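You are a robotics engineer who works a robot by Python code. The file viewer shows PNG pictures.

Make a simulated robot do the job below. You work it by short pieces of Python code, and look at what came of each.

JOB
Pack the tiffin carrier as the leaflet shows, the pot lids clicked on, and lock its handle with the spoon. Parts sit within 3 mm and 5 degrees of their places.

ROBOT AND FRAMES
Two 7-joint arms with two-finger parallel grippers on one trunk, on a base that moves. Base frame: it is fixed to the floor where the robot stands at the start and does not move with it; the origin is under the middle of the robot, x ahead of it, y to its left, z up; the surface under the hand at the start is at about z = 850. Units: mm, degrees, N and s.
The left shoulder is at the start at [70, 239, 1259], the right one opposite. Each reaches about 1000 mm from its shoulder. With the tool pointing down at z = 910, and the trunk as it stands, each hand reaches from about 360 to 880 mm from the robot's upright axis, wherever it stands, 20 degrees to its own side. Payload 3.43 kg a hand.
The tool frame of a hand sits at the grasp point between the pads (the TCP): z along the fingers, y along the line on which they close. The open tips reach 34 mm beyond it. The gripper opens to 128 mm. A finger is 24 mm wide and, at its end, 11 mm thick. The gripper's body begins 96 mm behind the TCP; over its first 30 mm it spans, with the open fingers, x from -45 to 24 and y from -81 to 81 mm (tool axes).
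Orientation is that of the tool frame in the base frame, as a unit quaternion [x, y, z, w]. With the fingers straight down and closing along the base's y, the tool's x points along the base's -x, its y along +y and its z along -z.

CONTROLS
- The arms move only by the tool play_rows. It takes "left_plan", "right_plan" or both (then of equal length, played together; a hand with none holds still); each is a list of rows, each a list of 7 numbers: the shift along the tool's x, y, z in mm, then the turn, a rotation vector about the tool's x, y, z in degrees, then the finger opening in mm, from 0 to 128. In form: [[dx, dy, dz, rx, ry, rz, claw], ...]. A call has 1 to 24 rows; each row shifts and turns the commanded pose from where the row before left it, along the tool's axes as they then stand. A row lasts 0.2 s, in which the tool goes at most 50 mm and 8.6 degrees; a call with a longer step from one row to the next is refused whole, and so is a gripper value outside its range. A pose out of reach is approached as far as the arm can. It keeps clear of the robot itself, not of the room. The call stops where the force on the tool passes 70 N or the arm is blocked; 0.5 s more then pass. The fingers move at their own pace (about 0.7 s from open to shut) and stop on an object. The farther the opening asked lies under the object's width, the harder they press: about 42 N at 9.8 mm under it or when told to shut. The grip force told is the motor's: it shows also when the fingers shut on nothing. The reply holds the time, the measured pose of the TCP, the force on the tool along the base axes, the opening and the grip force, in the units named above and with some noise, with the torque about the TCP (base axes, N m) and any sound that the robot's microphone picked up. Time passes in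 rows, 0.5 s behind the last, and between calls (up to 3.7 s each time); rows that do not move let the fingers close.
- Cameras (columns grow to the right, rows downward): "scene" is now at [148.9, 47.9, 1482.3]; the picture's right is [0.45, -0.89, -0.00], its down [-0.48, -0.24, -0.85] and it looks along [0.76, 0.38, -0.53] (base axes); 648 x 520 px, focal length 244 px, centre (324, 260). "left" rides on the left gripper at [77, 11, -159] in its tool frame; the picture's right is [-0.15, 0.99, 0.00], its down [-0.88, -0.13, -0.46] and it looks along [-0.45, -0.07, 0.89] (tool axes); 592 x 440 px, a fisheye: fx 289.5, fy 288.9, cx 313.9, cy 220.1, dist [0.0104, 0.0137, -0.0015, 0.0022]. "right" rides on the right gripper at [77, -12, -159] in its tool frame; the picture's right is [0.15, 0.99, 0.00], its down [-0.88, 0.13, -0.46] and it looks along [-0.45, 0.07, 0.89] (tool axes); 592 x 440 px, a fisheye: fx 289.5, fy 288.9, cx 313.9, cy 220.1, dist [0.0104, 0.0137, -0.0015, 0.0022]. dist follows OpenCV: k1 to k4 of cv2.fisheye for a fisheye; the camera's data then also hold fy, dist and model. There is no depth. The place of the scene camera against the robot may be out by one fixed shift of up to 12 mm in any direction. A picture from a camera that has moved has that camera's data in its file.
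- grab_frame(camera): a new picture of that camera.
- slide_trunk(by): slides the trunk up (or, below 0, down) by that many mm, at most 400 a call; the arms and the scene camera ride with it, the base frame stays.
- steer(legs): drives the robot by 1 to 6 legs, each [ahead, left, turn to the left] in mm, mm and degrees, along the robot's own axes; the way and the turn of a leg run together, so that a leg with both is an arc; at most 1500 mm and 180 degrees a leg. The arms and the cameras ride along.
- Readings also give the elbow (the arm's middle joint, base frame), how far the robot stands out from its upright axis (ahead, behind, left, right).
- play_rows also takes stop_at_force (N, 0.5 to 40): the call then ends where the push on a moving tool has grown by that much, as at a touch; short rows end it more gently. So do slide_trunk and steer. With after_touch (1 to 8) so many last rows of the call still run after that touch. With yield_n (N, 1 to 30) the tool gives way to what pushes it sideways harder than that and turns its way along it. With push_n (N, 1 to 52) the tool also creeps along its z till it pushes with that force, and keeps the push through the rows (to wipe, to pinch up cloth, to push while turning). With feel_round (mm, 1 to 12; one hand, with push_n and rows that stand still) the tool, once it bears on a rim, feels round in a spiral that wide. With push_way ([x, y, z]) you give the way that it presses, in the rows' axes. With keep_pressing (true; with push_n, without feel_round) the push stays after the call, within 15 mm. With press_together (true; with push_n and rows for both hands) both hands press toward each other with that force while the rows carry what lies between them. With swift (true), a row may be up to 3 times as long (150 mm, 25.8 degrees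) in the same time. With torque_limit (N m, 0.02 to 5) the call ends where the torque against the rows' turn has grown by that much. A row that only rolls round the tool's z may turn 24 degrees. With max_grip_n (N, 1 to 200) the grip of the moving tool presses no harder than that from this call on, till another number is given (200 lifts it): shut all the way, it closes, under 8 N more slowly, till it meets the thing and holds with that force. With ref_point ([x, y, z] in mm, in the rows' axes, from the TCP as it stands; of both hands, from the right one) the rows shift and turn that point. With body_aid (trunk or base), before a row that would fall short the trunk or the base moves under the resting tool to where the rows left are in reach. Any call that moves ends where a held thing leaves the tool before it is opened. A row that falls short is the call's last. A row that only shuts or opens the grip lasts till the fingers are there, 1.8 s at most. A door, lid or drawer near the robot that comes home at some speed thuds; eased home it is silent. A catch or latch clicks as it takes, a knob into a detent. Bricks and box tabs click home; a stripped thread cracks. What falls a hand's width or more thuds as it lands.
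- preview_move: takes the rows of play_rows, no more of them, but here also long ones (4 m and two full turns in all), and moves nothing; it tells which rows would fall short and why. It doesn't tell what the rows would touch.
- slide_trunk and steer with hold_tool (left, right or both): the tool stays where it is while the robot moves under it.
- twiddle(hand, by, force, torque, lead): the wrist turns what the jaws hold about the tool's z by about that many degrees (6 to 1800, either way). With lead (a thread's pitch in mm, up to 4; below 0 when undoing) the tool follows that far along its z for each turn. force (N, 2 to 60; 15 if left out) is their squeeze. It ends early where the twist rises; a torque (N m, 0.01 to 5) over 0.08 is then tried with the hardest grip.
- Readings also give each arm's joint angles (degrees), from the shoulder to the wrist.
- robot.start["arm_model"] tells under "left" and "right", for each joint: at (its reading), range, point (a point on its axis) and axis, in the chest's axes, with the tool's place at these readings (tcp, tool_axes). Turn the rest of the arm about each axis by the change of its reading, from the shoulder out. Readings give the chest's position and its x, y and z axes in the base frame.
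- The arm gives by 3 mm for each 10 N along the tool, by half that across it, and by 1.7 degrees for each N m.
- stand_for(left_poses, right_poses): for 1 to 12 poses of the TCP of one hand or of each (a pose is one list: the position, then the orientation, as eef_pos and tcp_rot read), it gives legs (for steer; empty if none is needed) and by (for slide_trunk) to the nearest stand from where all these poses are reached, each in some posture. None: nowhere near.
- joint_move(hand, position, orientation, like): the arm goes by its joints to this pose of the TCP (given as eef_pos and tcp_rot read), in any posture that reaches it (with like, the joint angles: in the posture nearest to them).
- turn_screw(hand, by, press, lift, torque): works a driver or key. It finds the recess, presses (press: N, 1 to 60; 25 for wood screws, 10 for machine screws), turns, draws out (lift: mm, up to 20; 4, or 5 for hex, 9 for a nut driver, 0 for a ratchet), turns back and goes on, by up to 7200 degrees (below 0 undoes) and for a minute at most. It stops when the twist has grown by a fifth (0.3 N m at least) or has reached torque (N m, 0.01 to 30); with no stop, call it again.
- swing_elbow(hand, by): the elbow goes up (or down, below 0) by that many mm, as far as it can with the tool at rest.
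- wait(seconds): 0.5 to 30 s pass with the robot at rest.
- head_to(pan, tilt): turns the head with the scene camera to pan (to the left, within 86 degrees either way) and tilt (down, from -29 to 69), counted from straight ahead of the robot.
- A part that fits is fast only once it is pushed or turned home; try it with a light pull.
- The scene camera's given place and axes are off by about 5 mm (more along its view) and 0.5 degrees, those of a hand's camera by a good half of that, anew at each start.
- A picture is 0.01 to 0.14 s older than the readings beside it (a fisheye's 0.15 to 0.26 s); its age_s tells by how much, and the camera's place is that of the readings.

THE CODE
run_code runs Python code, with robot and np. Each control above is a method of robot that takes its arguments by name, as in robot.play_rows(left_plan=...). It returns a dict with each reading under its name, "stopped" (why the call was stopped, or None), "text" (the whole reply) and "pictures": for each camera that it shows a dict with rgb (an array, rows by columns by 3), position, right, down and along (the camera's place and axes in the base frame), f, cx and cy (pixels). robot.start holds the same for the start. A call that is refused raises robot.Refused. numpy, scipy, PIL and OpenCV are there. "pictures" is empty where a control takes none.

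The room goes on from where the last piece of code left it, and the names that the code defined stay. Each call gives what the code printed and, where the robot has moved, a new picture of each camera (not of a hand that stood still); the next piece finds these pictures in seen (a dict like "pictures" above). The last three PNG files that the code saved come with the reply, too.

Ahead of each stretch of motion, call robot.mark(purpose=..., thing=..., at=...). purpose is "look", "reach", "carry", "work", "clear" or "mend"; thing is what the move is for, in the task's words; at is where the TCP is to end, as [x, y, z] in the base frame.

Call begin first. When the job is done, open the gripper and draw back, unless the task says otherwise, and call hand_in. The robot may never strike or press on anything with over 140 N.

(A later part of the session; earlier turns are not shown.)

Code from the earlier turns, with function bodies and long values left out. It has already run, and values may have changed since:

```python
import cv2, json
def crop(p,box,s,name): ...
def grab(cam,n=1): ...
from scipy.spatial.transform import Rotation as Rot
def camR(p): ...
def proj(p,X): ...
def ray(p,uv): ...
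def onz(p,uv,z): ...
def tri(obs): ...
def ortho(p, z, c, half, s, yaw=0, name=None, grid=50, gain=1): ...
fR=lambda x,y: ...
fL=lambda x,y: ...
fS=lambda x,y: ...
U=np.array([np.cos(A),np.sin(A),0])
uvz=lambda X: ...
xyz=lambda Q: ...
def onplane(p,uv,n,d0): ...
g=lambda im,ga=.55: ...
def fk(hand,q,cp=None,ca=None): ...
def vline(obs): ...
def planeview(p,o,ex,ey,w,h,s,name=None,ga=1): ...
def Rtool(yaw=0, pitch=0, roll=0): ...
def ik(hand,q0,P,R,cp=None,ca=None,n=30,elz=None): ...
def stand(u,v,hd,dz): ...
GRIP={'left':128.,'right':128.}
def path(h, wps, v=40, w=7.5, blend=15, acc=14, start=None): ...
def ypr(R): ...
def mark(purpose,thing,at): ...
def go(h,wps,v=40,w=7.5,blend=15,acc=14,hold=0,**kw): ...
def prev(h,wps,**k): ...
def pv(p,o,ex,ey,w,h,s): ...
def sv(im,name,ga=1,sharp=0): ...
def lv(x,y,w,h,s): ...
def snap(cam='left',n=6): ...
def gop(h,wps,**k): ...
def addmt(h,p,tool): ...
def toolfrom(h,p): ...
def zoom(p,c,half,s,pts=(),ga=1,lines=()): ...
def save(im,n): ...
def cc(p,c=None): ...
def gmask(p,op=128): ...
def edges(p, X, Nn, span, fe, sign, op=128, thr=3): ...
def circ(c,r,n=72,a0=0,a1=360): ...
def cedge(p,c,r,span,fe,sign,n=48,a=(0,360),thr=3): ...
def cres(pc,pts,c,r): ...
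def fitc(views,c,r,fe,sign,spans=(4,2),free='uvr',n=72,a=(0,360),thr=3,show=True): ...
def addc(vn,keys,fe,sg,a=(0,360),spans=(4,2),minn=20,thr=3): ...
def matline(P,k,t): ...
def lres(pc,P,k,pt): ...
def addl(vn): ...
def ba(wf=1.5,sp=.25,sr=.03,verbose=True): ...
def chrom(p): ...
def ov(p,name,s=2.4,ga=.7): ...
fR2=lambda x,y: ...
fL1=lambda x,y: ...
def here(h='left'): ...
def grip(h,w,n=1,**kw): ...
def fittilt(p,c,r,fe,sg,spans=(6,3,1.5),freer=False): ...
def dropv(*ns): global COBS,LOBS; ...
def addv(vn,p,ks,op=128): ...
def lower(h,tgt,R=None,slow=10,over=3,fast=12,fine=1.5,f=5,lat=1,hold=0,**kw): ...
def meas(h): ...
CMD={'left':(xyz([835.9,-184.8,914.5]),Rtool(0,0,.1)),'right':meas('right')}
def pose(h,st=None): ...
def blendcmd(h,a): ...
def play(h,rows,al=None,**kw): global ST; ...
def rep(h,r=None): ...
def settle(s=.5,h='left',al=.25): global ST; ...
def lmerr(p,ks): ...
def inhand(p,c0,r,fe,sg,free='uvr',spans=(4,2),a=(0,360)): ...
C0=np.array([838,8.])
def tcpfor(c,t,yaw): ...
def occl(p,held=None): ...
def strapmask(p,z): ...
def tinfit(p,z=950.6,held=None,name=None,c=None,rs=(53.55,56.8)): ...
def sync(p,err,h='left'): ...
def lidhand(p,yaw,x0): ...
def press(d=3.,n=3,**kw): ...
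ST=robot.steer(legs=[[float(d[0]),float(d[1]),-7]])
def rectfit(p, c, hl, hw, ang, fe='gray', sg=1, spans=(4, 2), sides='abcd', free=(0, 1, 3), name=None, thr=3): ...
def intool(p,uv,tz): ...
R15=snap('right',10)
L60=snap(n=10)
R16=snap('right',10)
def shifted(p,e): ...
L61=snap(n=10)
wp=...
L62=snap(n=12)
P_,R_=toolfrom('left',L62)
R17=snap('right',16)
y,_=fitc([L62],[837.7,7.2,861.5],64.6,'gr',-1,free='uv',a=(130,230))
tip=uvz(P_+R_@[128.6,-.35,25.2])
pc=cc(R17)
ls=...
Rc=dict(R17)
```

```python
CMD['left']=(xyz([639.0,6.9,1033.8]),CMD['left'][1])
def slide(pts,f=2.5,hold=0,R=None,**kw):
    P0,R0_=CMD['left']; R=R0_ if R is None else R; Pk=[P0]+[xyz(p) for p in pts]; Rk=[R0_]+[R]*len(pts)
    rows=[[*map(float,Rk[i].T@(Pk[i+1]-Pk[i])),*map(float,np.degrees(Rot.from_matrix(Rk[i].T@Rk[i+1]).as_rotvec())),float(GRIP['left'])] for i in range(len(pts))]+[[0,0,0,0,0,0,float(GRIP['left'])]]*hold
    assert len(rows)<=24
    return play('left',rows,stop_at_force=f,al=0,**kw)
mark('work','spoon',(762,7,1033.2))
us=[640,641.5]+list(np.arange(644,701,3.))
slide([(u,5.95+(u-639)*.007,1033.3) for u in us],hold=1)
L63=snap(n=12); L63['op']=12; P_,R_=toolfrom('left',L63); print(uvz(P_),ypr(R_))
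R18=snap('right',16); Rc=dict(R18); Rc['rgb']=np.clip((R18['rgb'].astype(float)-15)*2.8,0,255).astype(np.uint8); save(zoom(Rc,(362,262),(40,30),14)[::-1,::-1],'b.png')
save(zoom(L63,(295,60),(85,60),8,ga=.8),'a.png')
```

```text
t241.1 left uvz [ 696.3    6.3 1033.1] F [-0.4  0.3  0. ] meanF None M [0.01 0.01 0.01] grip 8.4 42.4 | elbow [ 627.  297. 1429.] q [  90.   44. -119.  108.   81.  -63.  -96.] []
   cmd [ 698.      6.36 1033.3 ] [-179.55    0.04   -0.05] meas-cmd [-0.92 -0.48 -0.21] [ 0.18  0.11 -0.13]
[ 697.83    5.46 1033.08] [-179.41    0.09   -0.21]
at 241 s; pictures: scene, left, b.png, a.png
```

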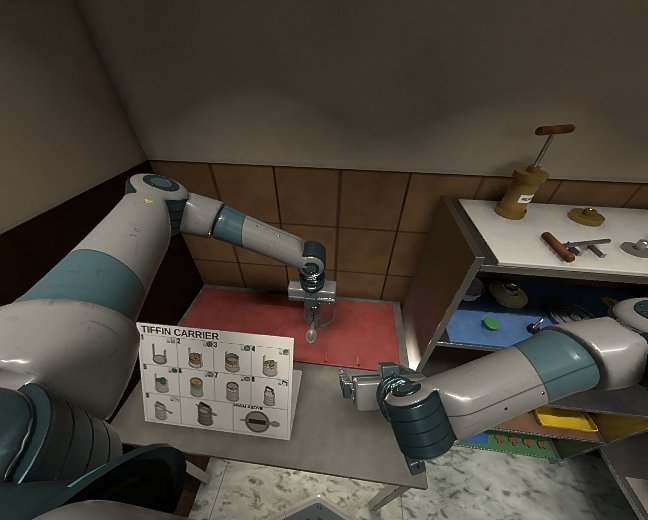

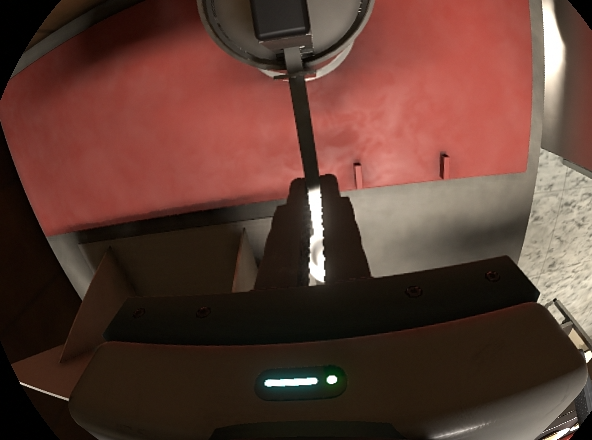

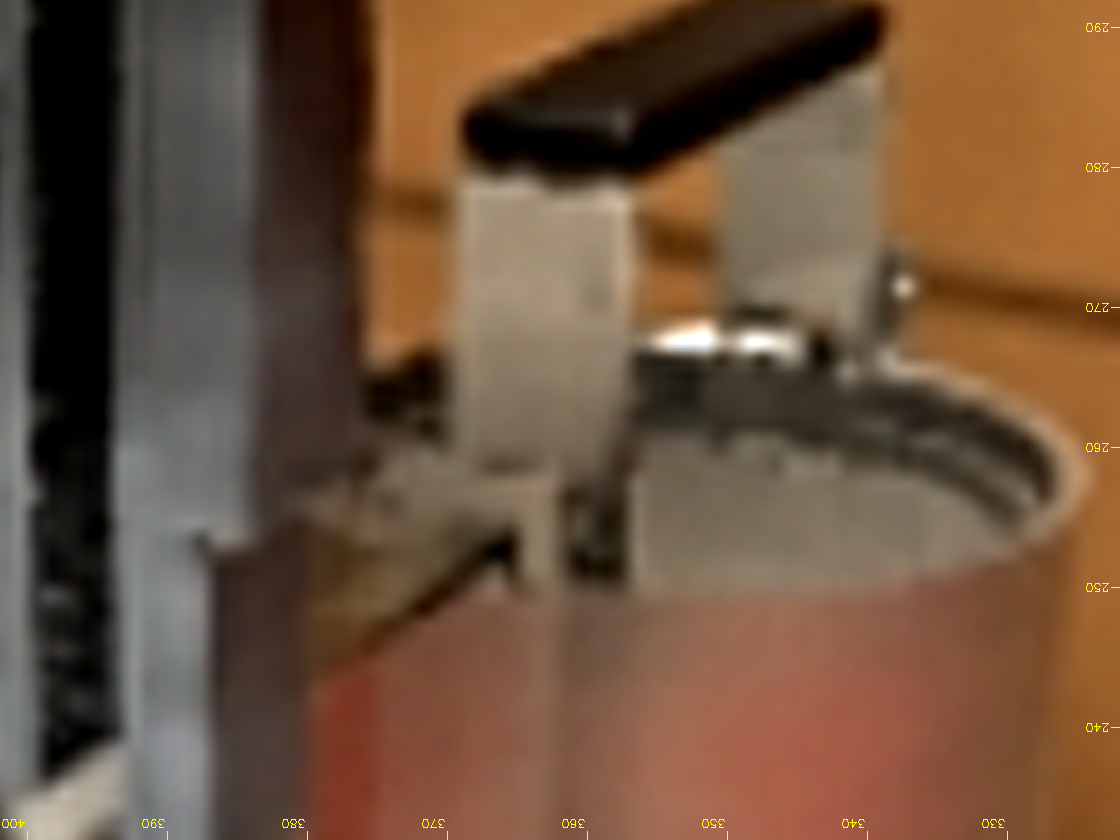

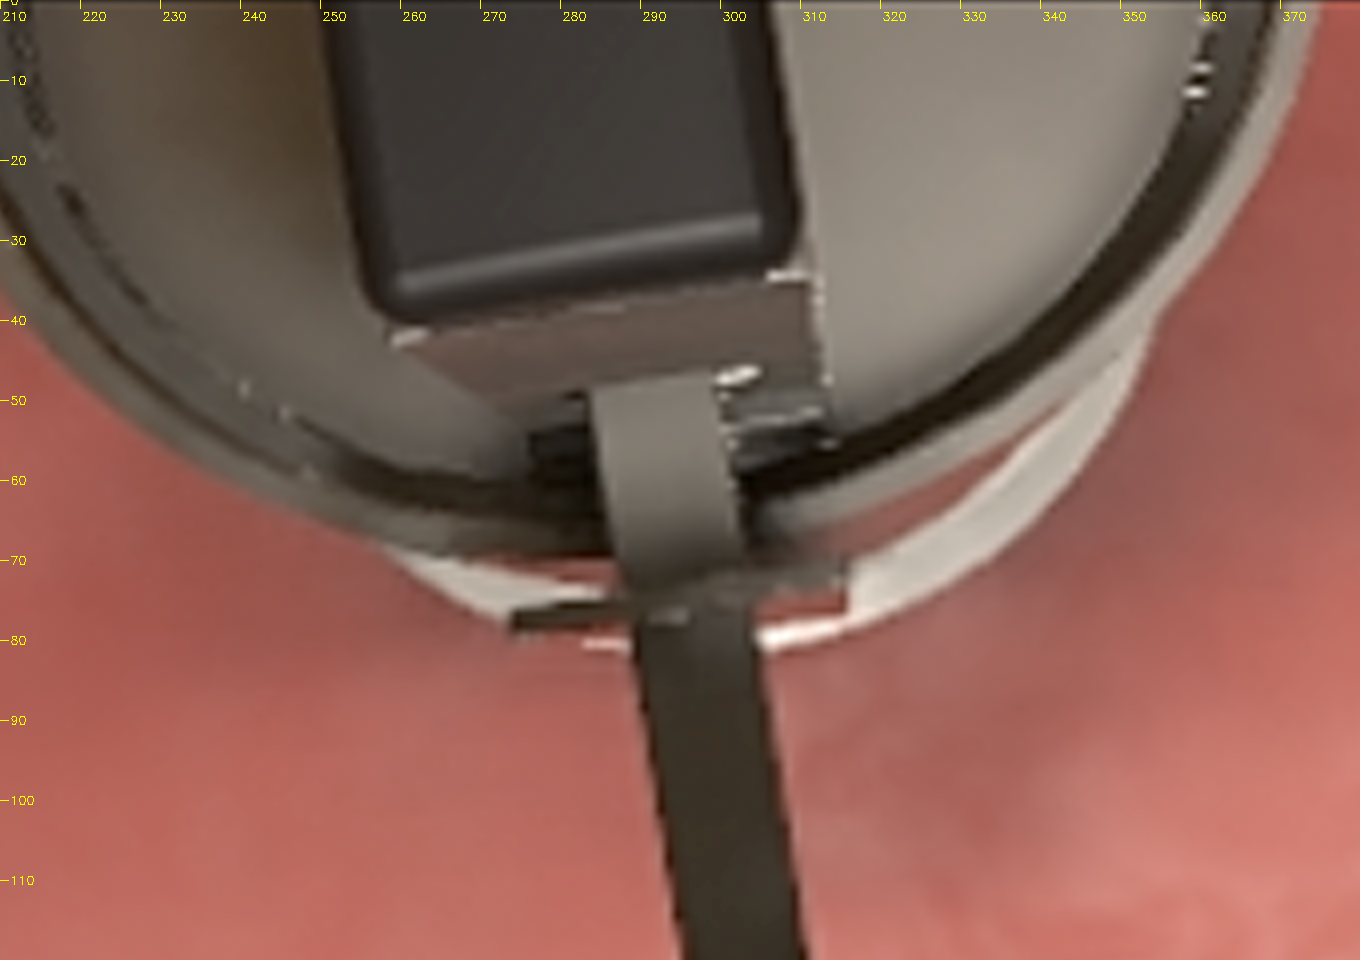

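```python
us=list(np.arange(702,746,4.4))+list(np.linspace(746,760.5,7))
slide([(u,6.1+(u-639)*.007,1033.2) for u in us],hold=2)
L64=snap(n=12); L64['op']=12; P_,R_=toolfrom('left',L64); print(uvz(P_),ypr(R_)); x=tinfit(L64,z=1002.5)
R19=snap('right',16); Rc=dict(R19); Rc['rgb']=np.clip((R19['rgb'].astype(float)-15)*2.8,0,255).astype(np.uint8); save(zoom(Rc,(368,258),(46,34),13)[::-1,::-1],'b.png')
save(zoom(L64,(305,135),(100,135),4.5,ga=.7),'a.png')
```

```text
t245.2 left uvz [ 758.5    7.7 1033.5] F [-0.5  0.6  0.4] meanF [ 0.1 -0.  -0.4] M [ 0.    0.01 -0.01] grip 8.4 42.4 | elbow [ 635.  282. 1427.] q [  90.   42. -118.   96.   87.  -63. -107.] []
   cmd [ 760.5     6.95 1033.2 ] [-179.55    0.04   -0.05] meas-cmd [-1.85 -0.23 -0.32] [ 0.19  0.1  -0.18]
[ 758.84    5.7  1032.26] [-179.39    0.06   -0.32]
   tin [ 836.6     6.38 1001.94] n [89, 74] mad 0.33
at 245 s; pictures: scene, left, b.png, a.png
```

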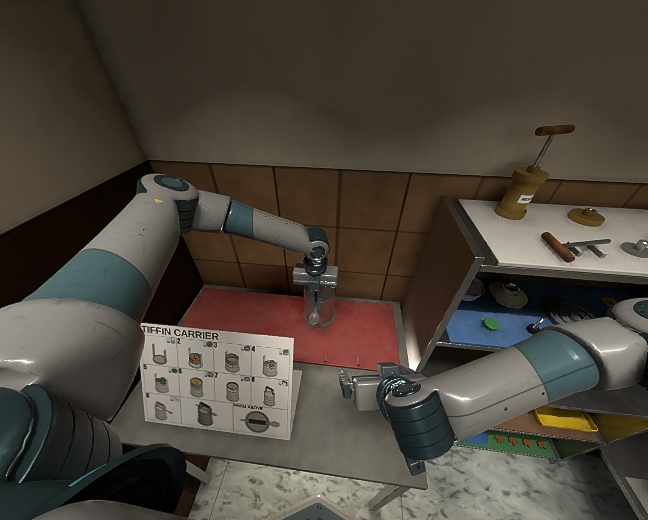

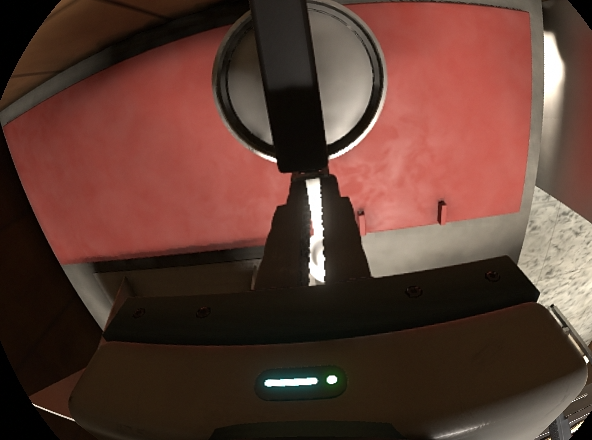

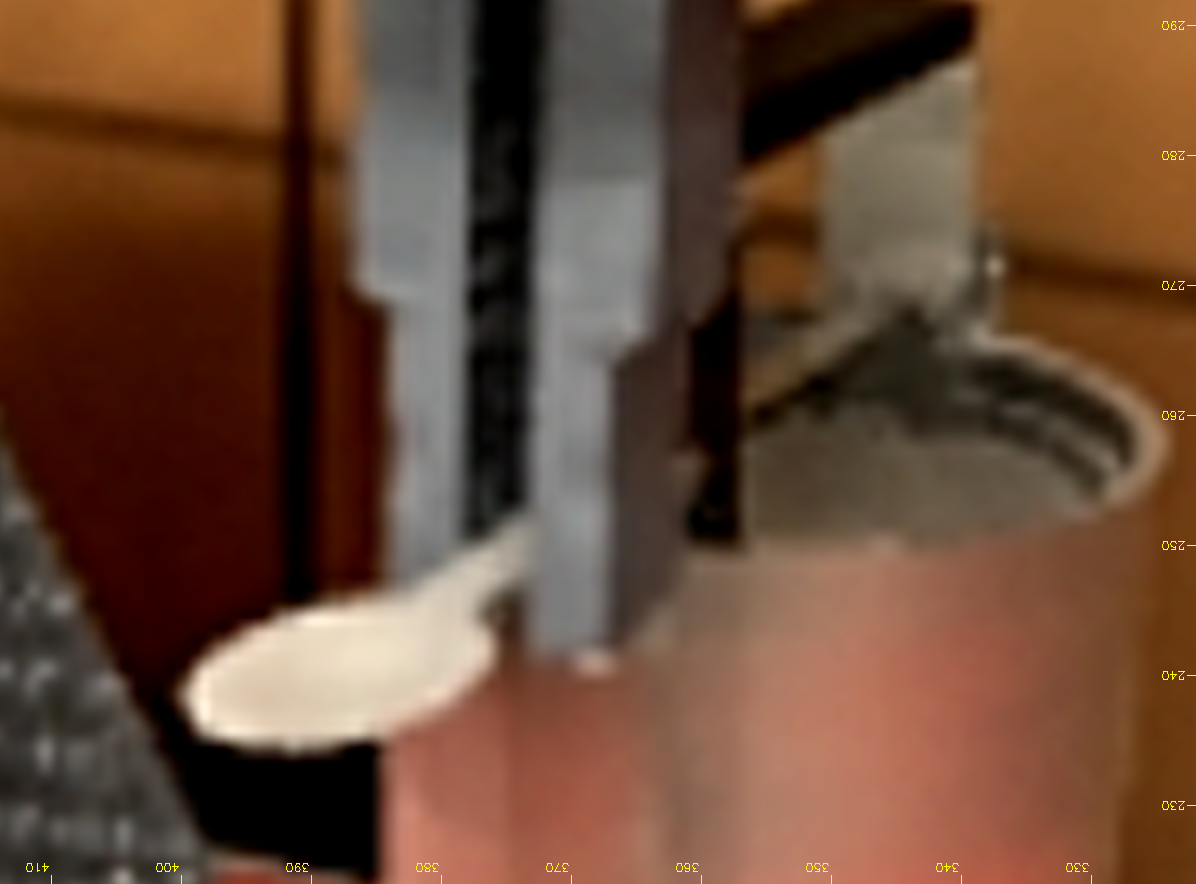

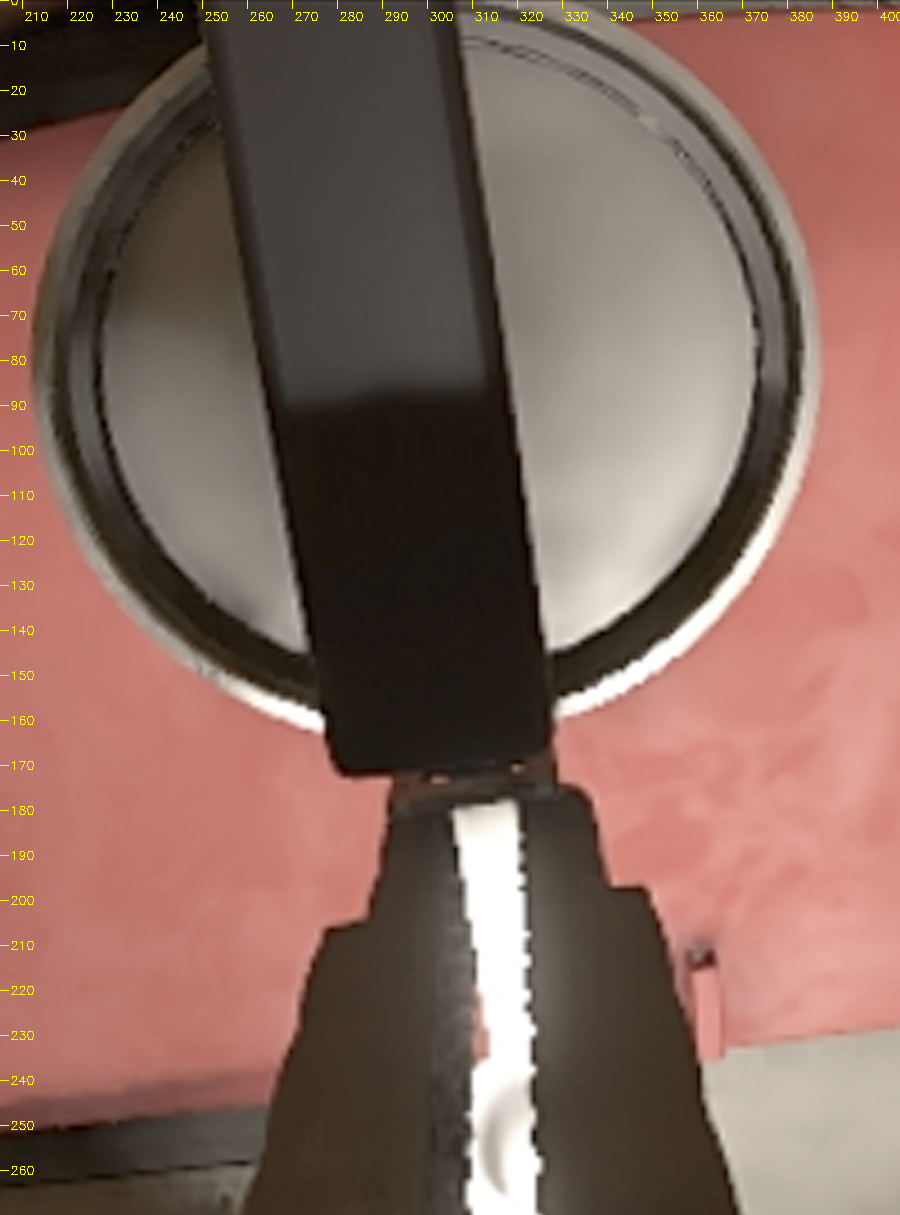

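```python
sync(L64,x[:2]-C0)
mark('reach','spoon',(708.5,7,1027))
play('left',[[0,0,1.2,0,0,0,0],[0,0,1.0,0,0,0,0],[0,0,0,0,0,0,46]],al=0)
gop('left',[((708.5,7,1027),None,46)],v=12,acc=4,hold=2,al=0)
L65=snap(n=12); L65['op']=46; P_,R_=toolfrom('left',L65); print(uvz(P_),ypr(R_)); x=tinfit(L65,z=1002.3)
R20=snap('right',16); Rc=dict(R20); Rc['rgb']=np.clip((R20['rgb'].astype(float)-15)*2.8,0,255).astype(np.uint8); save(zoom(Rc,(368,258),(46,34),13)[::-1,::-1],'b.png')
im=ortho(cc(L65),1007,xyz([750,7,0]),(45,85),6.5,11.5,grid=0,gain=1.2); save(im,'a.png')
```

```text
sync [ 760.23    7.32 1033.2 ] shift [-0.27  0.37  0.  ]
t246.0 left uvz [ 757.9    6.1 1030.2] F [-0.7  0.5  0.7] meanF None M [-0.03  0.02  0.01] grip 45.5 0.0 | elbow [ 633.  282. 1427.] q [  90.   42. -118.   95.   87.  -63. -107.] []
   cmd [ 760.23    7.32 1031.  ] [-179.55    0.04   -0.05] meas-cmd [-1.22 -1.46 -0.89] [-0.38  0.09 -0.15]
t247.9 left uvz [ 706.6    6.4 1028. ] F [-1.3  0.9 -0.2] meanF [ 0.1 -0.1  0.2] M [-0.01 -0.01  0.  ] grip 45.5 0.1 | elbow [ 630.  295. 1429.] q [  91.   44. -120.  105.   82.  -62.  -98.] []
   cmd [ 708.5    7.  1027. ] [-179.55    0.04   -0.05] meas-cmd [-1.   -0.62  0.83] [-0.36  0.1  -0.17]
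[ 708.44    6.39 1027.66] [-179.92    0.08   -0.19]
   tin [ 836.14    6.92 1002.8 ] n [59, 36] mad 0.45
at 248 s; pictures: scene, left, b.png, a.png
```

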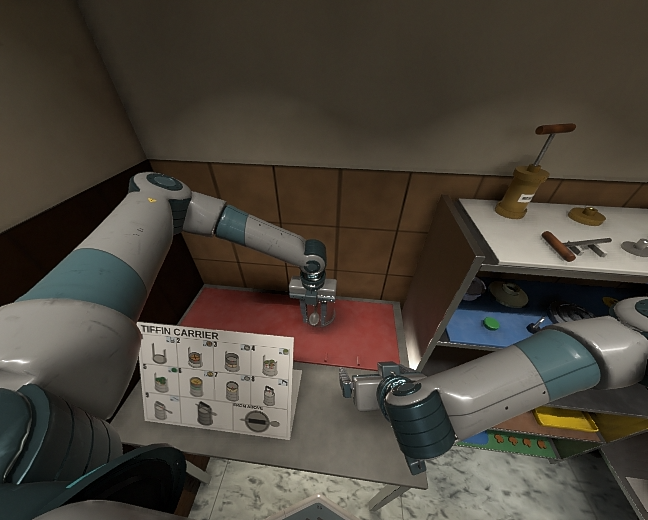

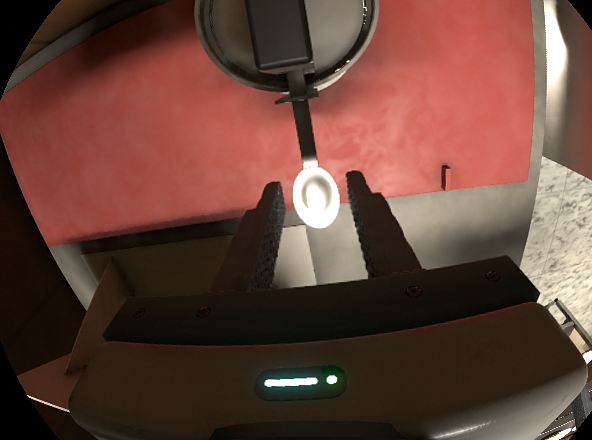

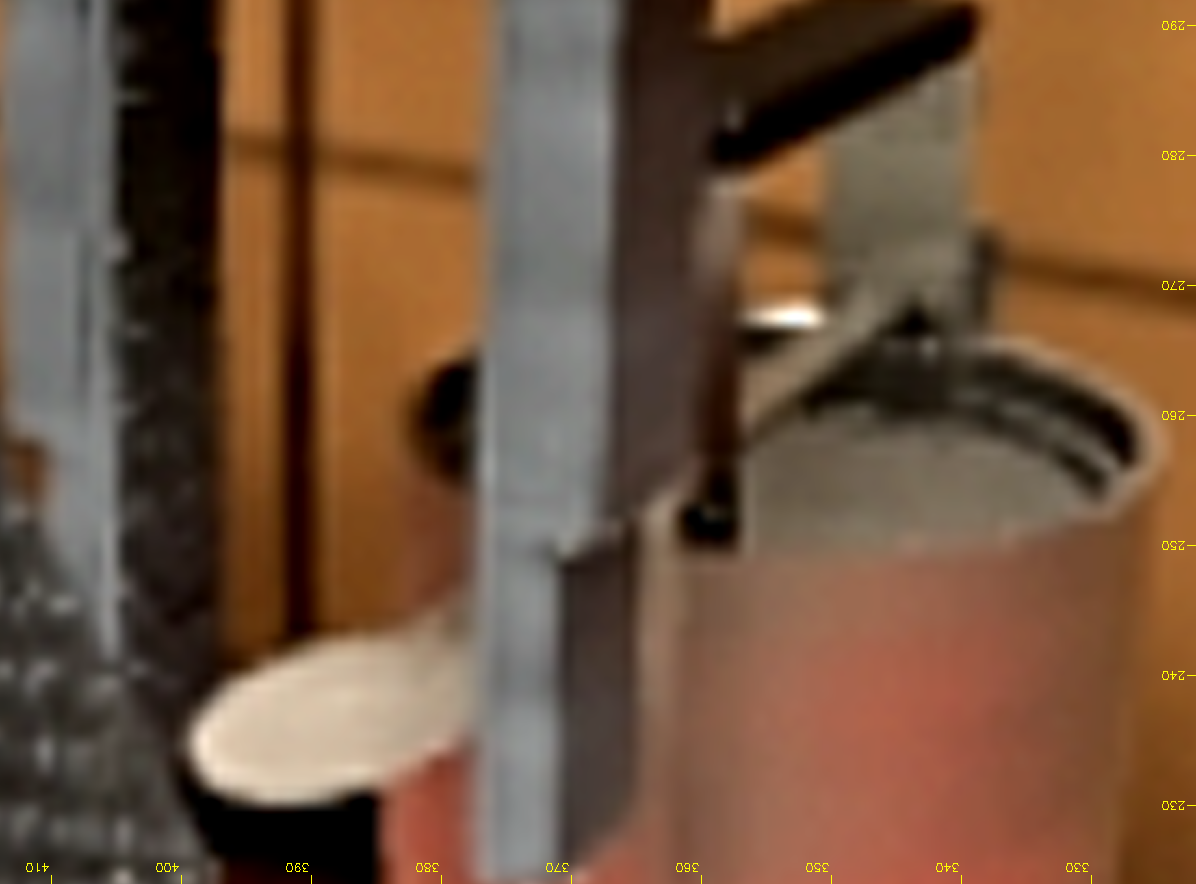

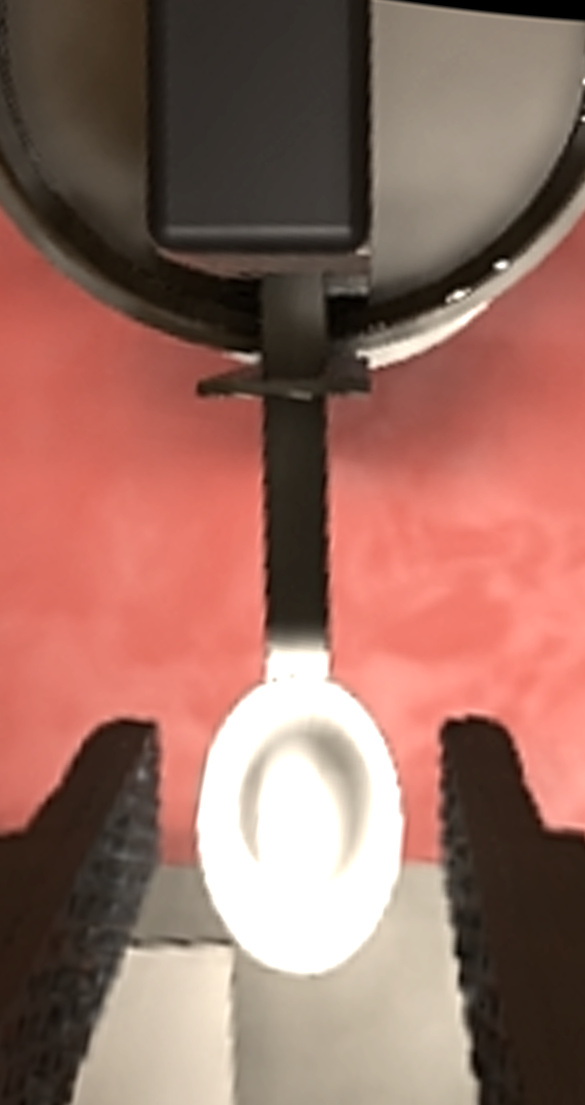

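```python
grip('left',20,max_grip_n=10)
assert 27<ST['left_grip_width']<33
c=here(); mark('work','spoon',(c[0]+38.3,7.3,c[2]+3.7))
g_=GRIP['left']
play('left',[[0,0,-1.1,0,-.85,0,g_],[0,0,-1.1,0,-.85,0,g_]],al=0)
c=here()
slide([(c[0]+d,c[1]+d*.009,c[2]+d*.024) for d in np.linspace(1.5,21,10)],hold=1)
L66=snap(n=12); L66['op']=32; P_,R_=toolfrom('left',L66); print(uvz(P_),ypr(R_)); x=tinfit(L66,z=1002.3)
R21=snap('right',16); Rc=dict(R21); Rc['rgb']=np.clip((R21['rgb'].astype(float)-15)*2.8,0,255).astype(np.uint8); save(zoom(Rc,(368,258),(46,34),13)[::-1,::-1],'b.png')
im=ortho(cc(L66),1006,xyz([750,7,0]),(45,85),6.5,11.5,grid=0,gain=1.2); save(im,'a.png')
```

```text
t249.4 left uvz [ 706.3    6.5 1027.8] F [-1.   0.2 -0.4] meanF [-0.1  0.  -0.1] M [-0.   -0.01  0.03] grip 30.6 9.5 | elbow [ 630.  295. 1429.] q [  91.   44. -120.  105.   82.  -62.  -98.] []
   cmd [ 708.5    7.  1027. ] [-179.55    0.04   -0.05] meas-cmd [-1.39 -0.97 -0.06] [-0.17  0.16 -0.03]
t250.2 left uvz [ 708.     6.4 1029.7] F [ 0.3  1.  -0.3] meanF None M [0.03 0.   0.01] grip 30.6 9.9 | elbow [ 628.  296. 1431.] q [  91.   44. -119.  104.   85.  -62. -100.] []
   cmd [ 708.52    7.   1029.2 ] [-179.55    1.74   -0.05] meas-cmd [-0.32 -0.58  0.07] [-0.19  0.08  0.22]
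t252.6 left uvz [ 728.5    7.5 1029.4] F [-0.1 -0.2 -0.9] meanF None M [-0.02  0.04  0.01] grip 30.6 10.4 | elbow [ 633.  291. 1427.] q [  90.   43. -118.  100.   87.  -63. -104.] []
   cmd [ 729.52    7.19 1029.7 ] [-179.55    1.74   -0.05] meas-cmd [-0.54  0.38 -0.09] [-0.22  0.2   0.19]
[ 729.43    7.62 1029.82] [-179.86    1.9     0.15]
   tin [ 838.83    7.77 1003.2 ] n [69, 41] mad 0.48
at 253 s; pictures: scene, left, b.png, a.png
```

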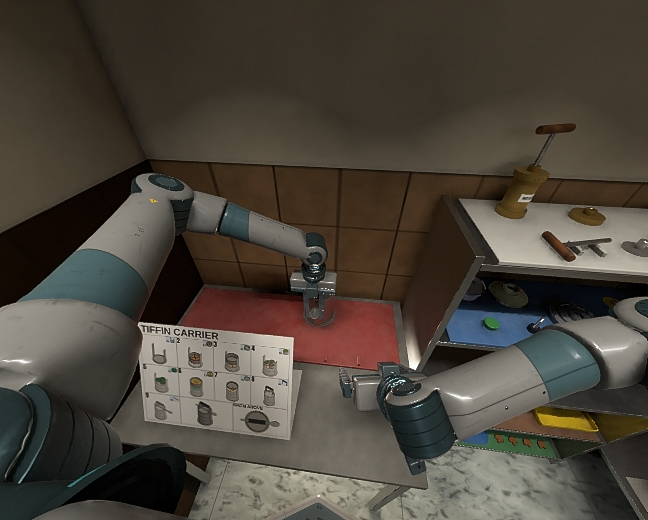

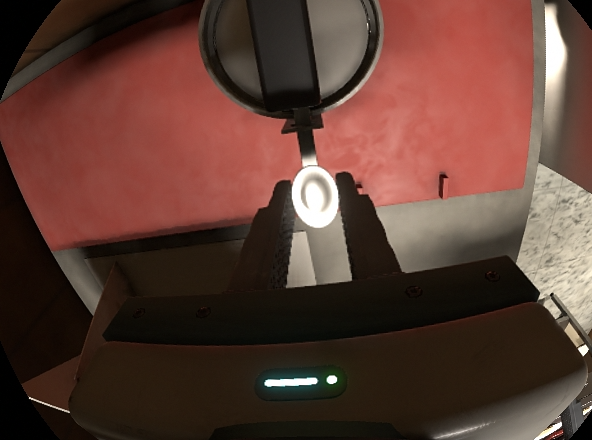

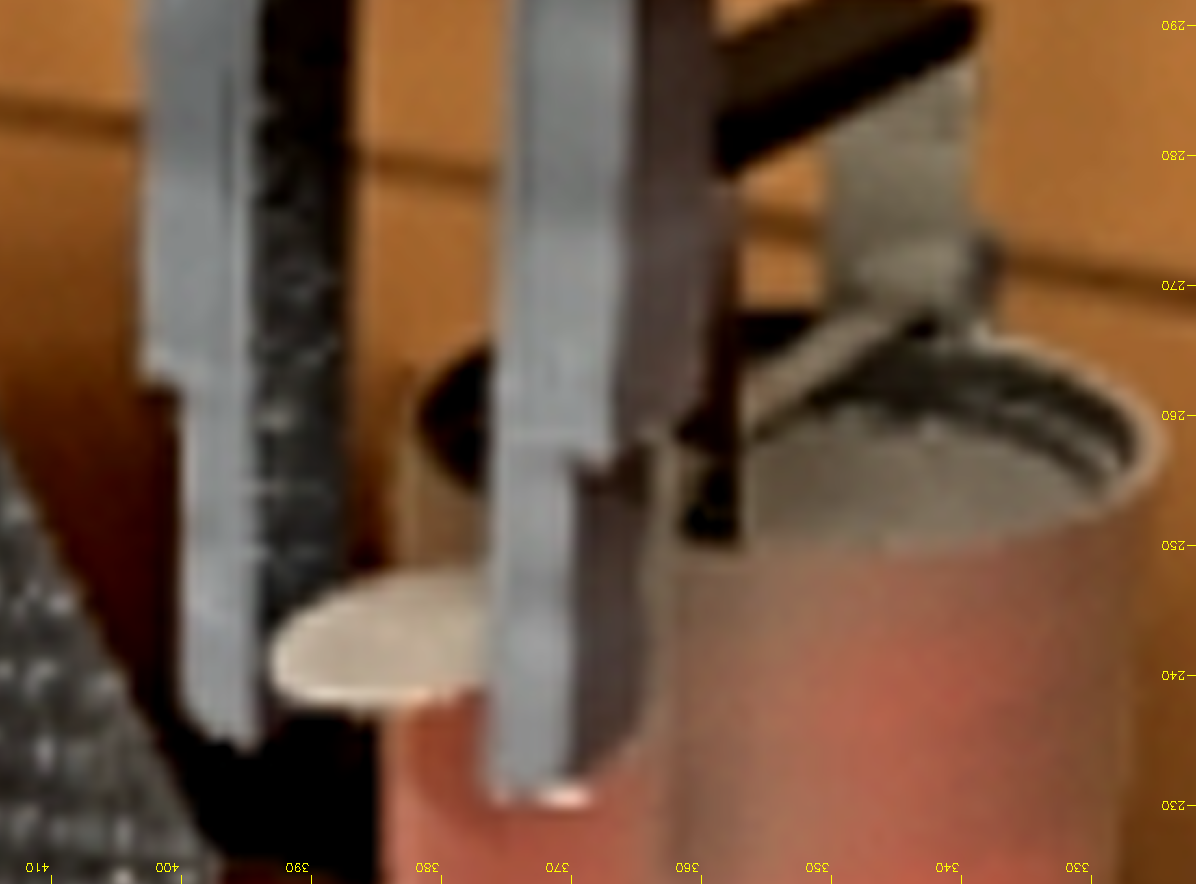

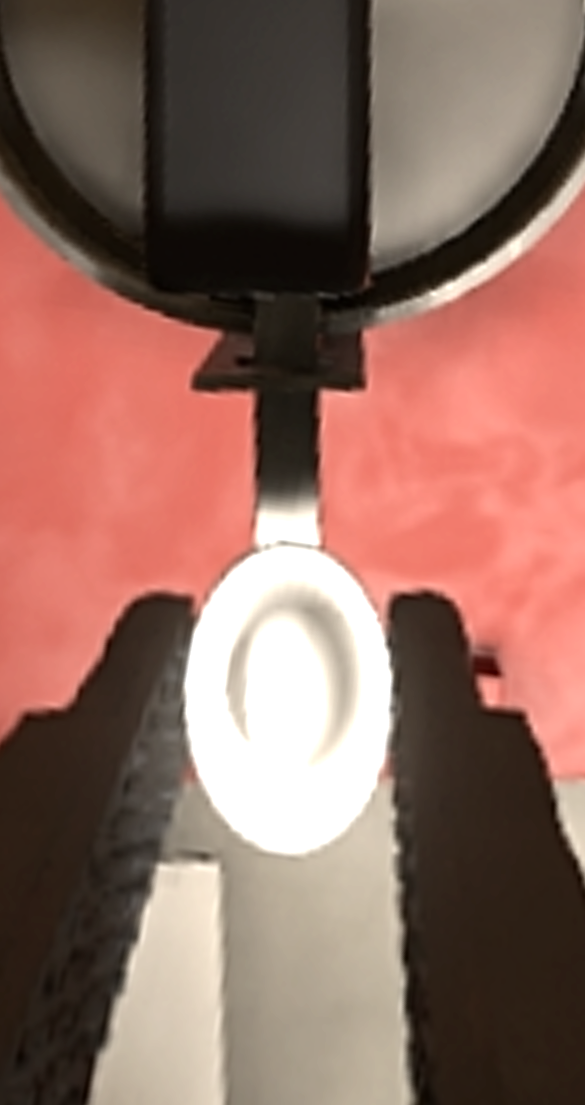

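```python
c=here()
slide([(c[0]+d,c[1]+d*.009,c[2]+d*.05) for d in np.linspace(2.5,18.3,7)],hold=3,R=CMD['left'][1]@Rot.from_rotvec([0,-.7,0],degrees=True).as_matrix())
L67=snap(n=12); L67['op']=32; P_,R_=toolfrom('left',L67); print(uvz(P_),ypr(R_)); x=tinfit(L67,z=1002.3)
im=ortho(cc(L67),1007,xyz([770,7,0]),(65,85),6.5,11.5,grid=0,gain=1.3); save(im,'a.png')
def bowl(p,x):
    im=ortho(cc(p),1007,xyz([745,7,0]),(30,40),10,11.5,grid=0).astype(float); m=im[...,2]>150
    n,lab,st,ce=cv2.connectedComponentsWithStats(m.astype(np.uint8)); k=1+np.argmax(st[1:,4]); w=(lab==k).sum(1); r=np.where(w>0)[0]; r2=np.where(w>200)[0]
    print('bowl end',785-r.max()/10-x[0],'bowl middle',785-(r2.min()+r2.max())/20-x[0],'(leaflet -115.2, -91.6) side',37-ce[k][0]/10-x[1])
bowl(L67,x)
R22=snap('right',16); Rc=dict(R22); Rc['rgb']=np.clip((R22['rgb'].astype(float)-15)*2.8,0,255).astype(np.uint8); save(zoom(Rc,(362,262),(40,30),14)[::-1,::-1],'b.png')
```

```text
t254.7 left uvz [ 747.     7.1 1029.7] F [ 0.9  0.5 -0.7] meanF [ 0.   0.1 -0.3] M [ 0.01  0.05 -0.01] grip 30.6 9.7 | elbow [ 632.  283. 1424.] q [  90.   42. -117.   96.   89.  -63. -108.] []
   cmd [ 747.82    7.35 1030.62] [-179.55    2.44   -0.05] meas-cmd [-0.2  -0.21 -0.22] [-0.18  0.02  0.35]
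[ 748.22    7.17 1031.09] [-179.78    2.46    0.28]
   tin [ 837.75    7.22 1003.75] n [78, 56] mad 0.46
bowl end -116.04653817741439 bowl middle -91.84653817741446 (leaflet -115.2, -91.6) side 0.05322021055409287
at 255 s; pictures: scene, left, a.png, b.png
```

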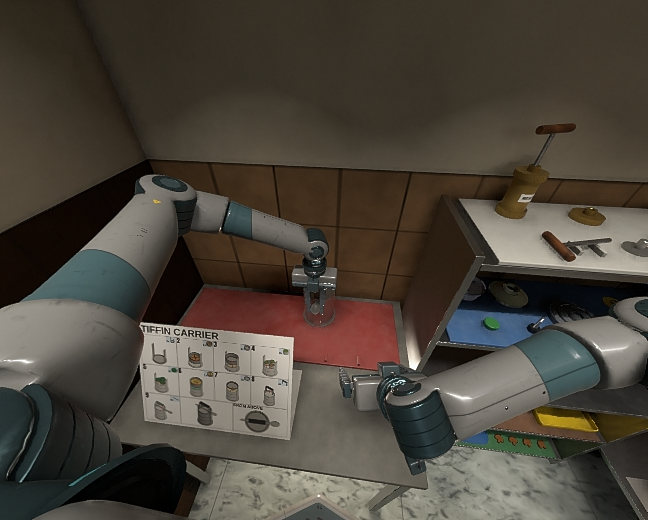

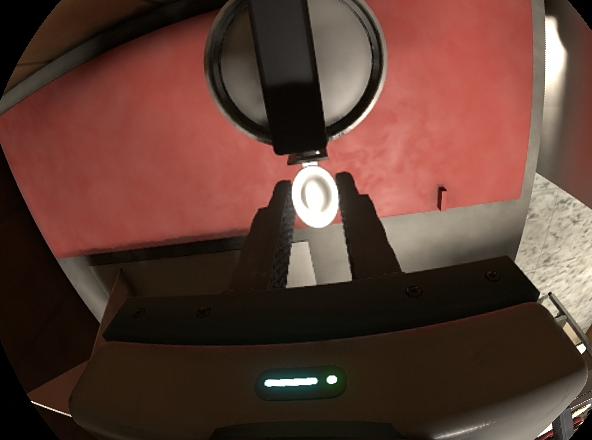

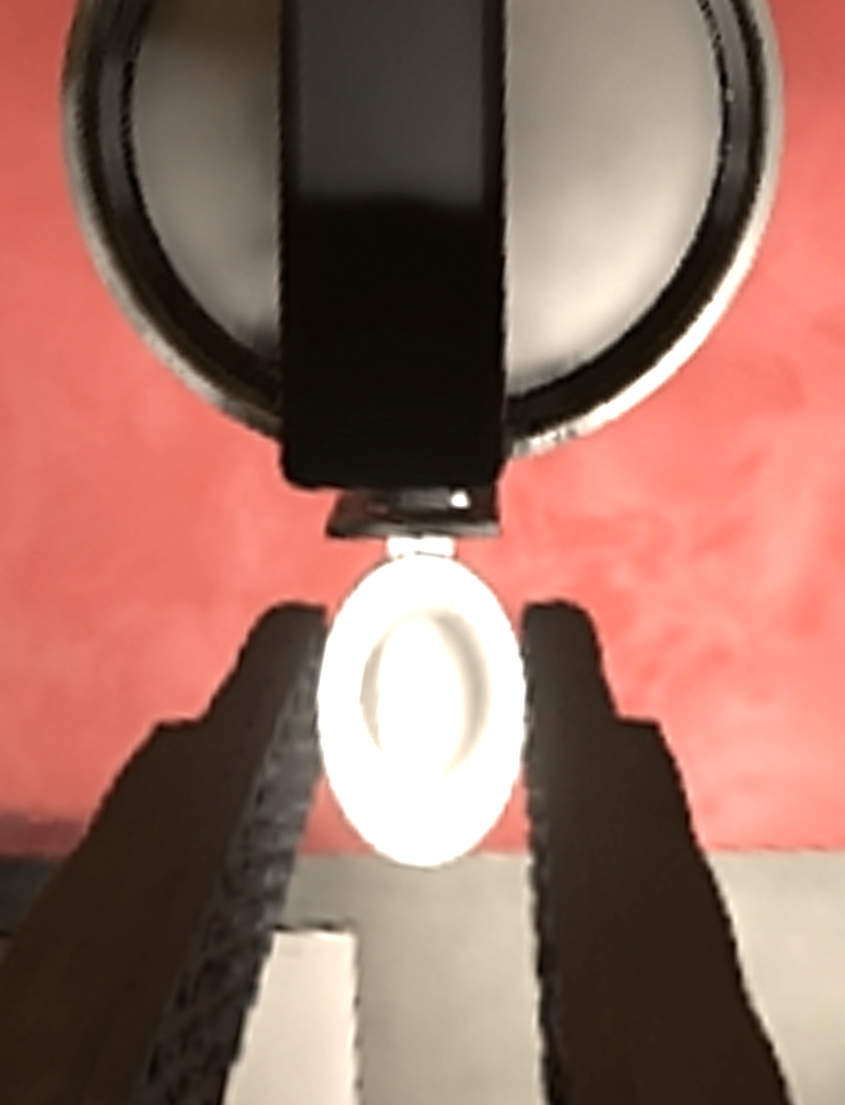

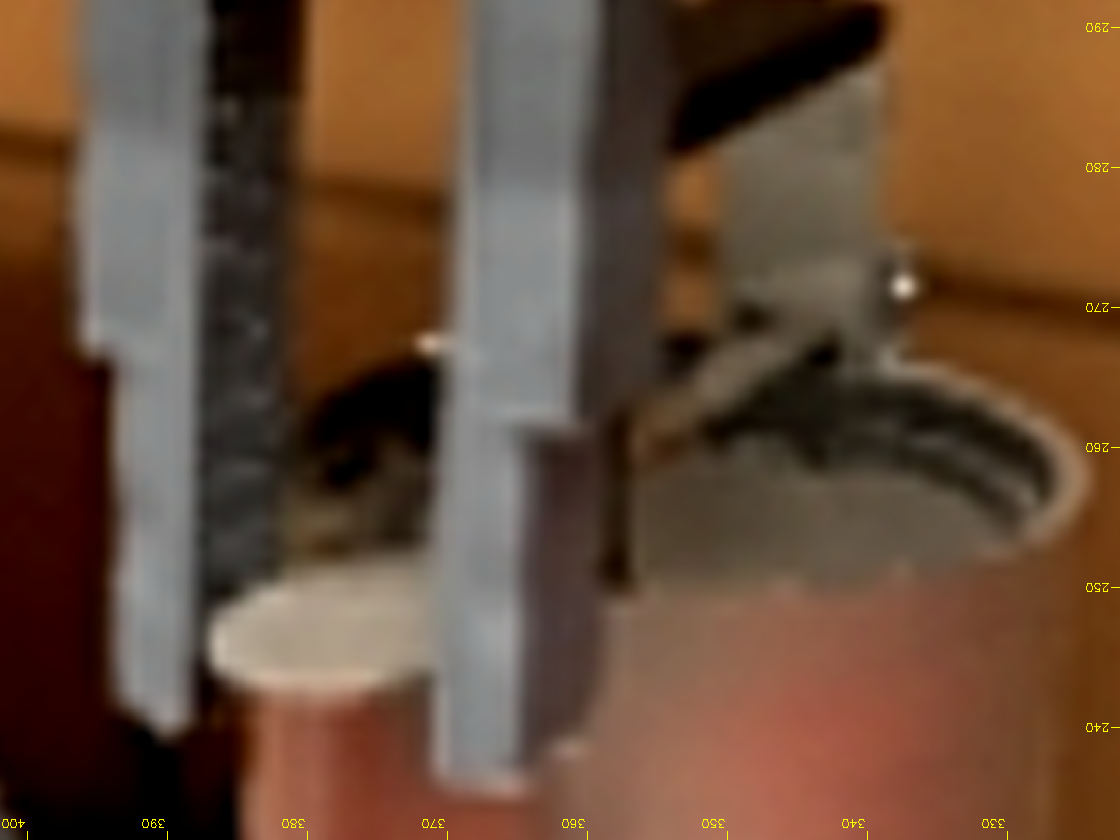

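```python
c=here(); mark('clear','spoon',(735,90,1160))
grip('left',56,max_grip_n=200)
gop('left',[((c[0]-3,c[1],1085),None,60),((738,30,1135),Rtool(-160),80),((735,90,1160),Rtool(-110),128)],v=26,acc=6,blend=8,hold=2)
L68=snap(n=12); P_,R_=toolfrom('left',L68); x=tinfit(L68,z=1002.5)
save(ortho(cc(L68),1007,xyz([828,0,0]),(85,125),5,11.5,grid=0,gain=1.3),'a.png')
R23=snap('right',16); save(zoom(R23,(358,238),(55,62),8,ga=.6)[::-1,::-1],'b.png')
```

```text
t255.5 left uvz [ 747.2    6.7 1030.2] F [0.4 0.2 0.2] meanF [ 0.2  0.1 -0.4] M [ 0.03 -0.02  0.  ] grip 55.8 0.0 | elbow [ 632.  280. 1425.] q [  90.   42. -117.   96.   90.  -64. -108.] []
   cmd [ 747.82    7.35 1030.62] [-179.55    2.44   -0.05] meas-cmd [-0.41 -1.18  0.03] [-0.14  0.21 -0.17]
t259.1 left uvz [ 733.9   89.9 1158.9] F [-0.2 -0.6 -0.1] meanF [0.2 0.2 0.1] M [-0.   -0.01  0.01] grip 126.8 0.0 | elbow [ 581.  381. 1495.] q [ 105.   56. -118.  109.   93.  -73.  -41.] []
   cmd [ 735.   90. 1160.] [-110.   -0.    0.] meas-cmd [-0.58 -0.13 -1.06] [-0.    0.15  0.17]
   tin [ 838.13    8.3  1003.21] n [68, 71] mad 0.17
at 259 s; pictures: scene, left, a.png, b.png
```

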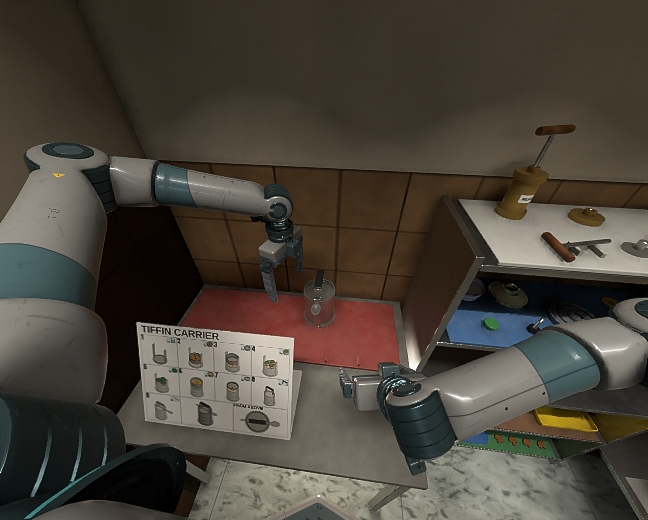

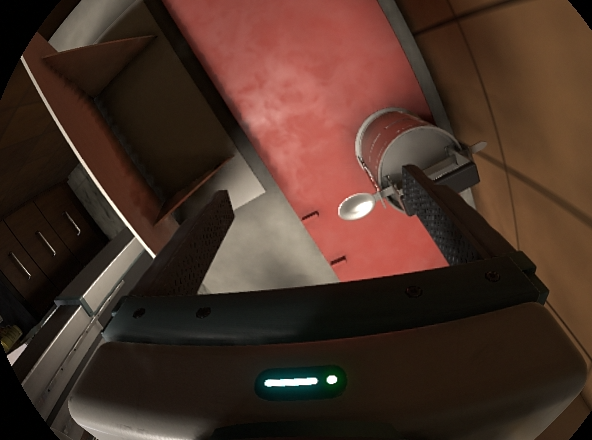

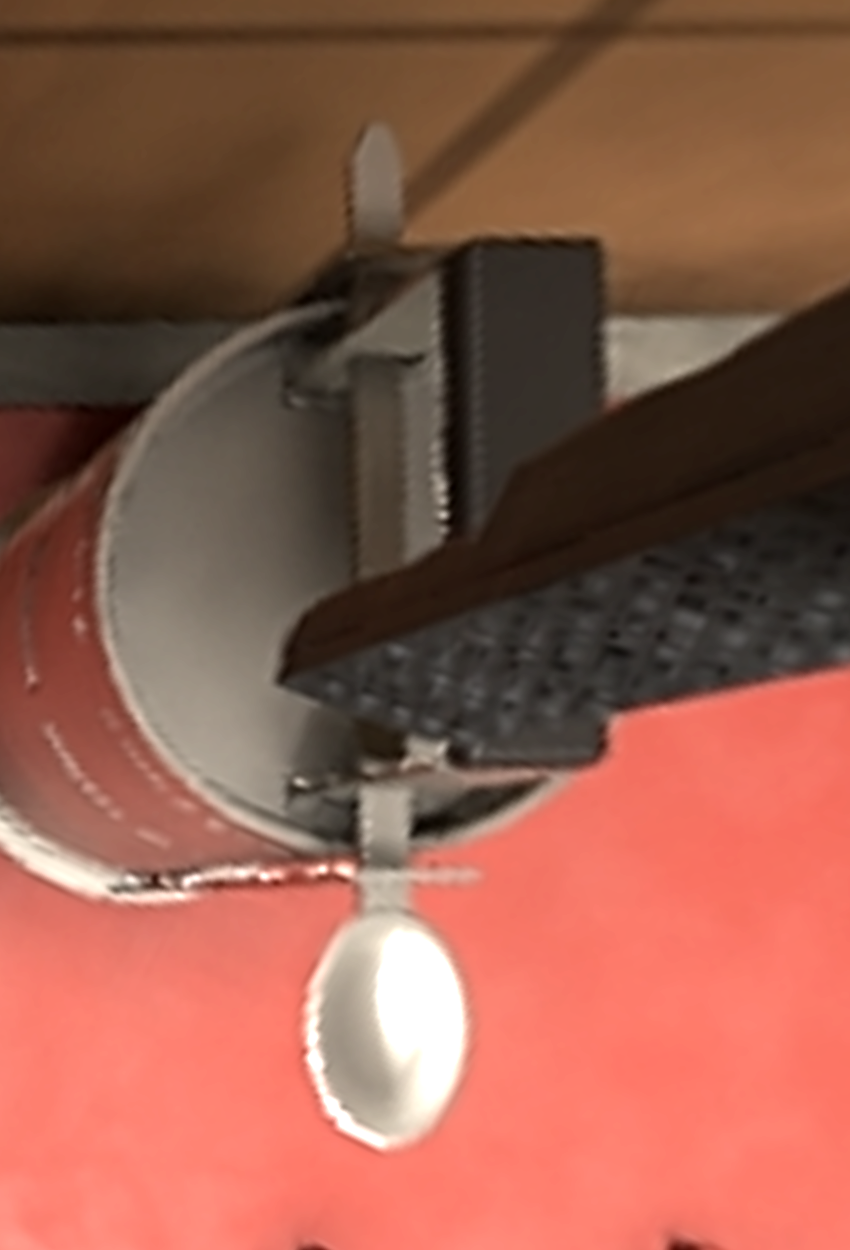

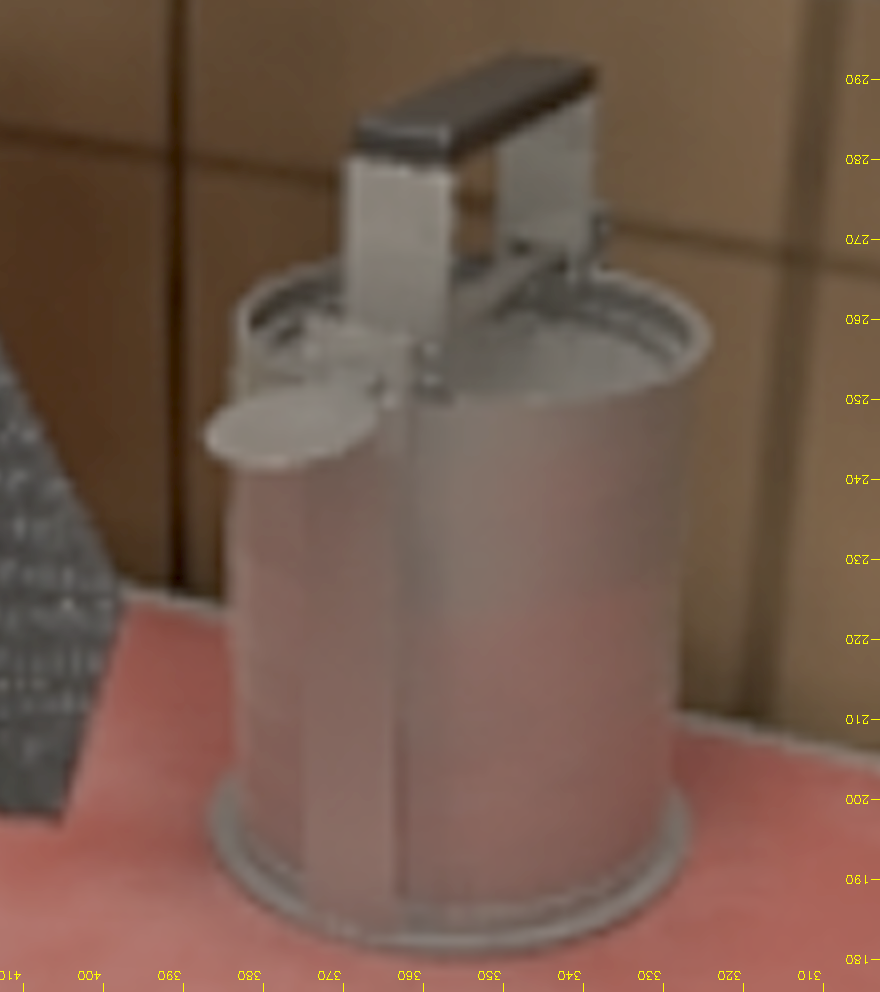

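Request:
hand_in()

```text
Handed in.
```

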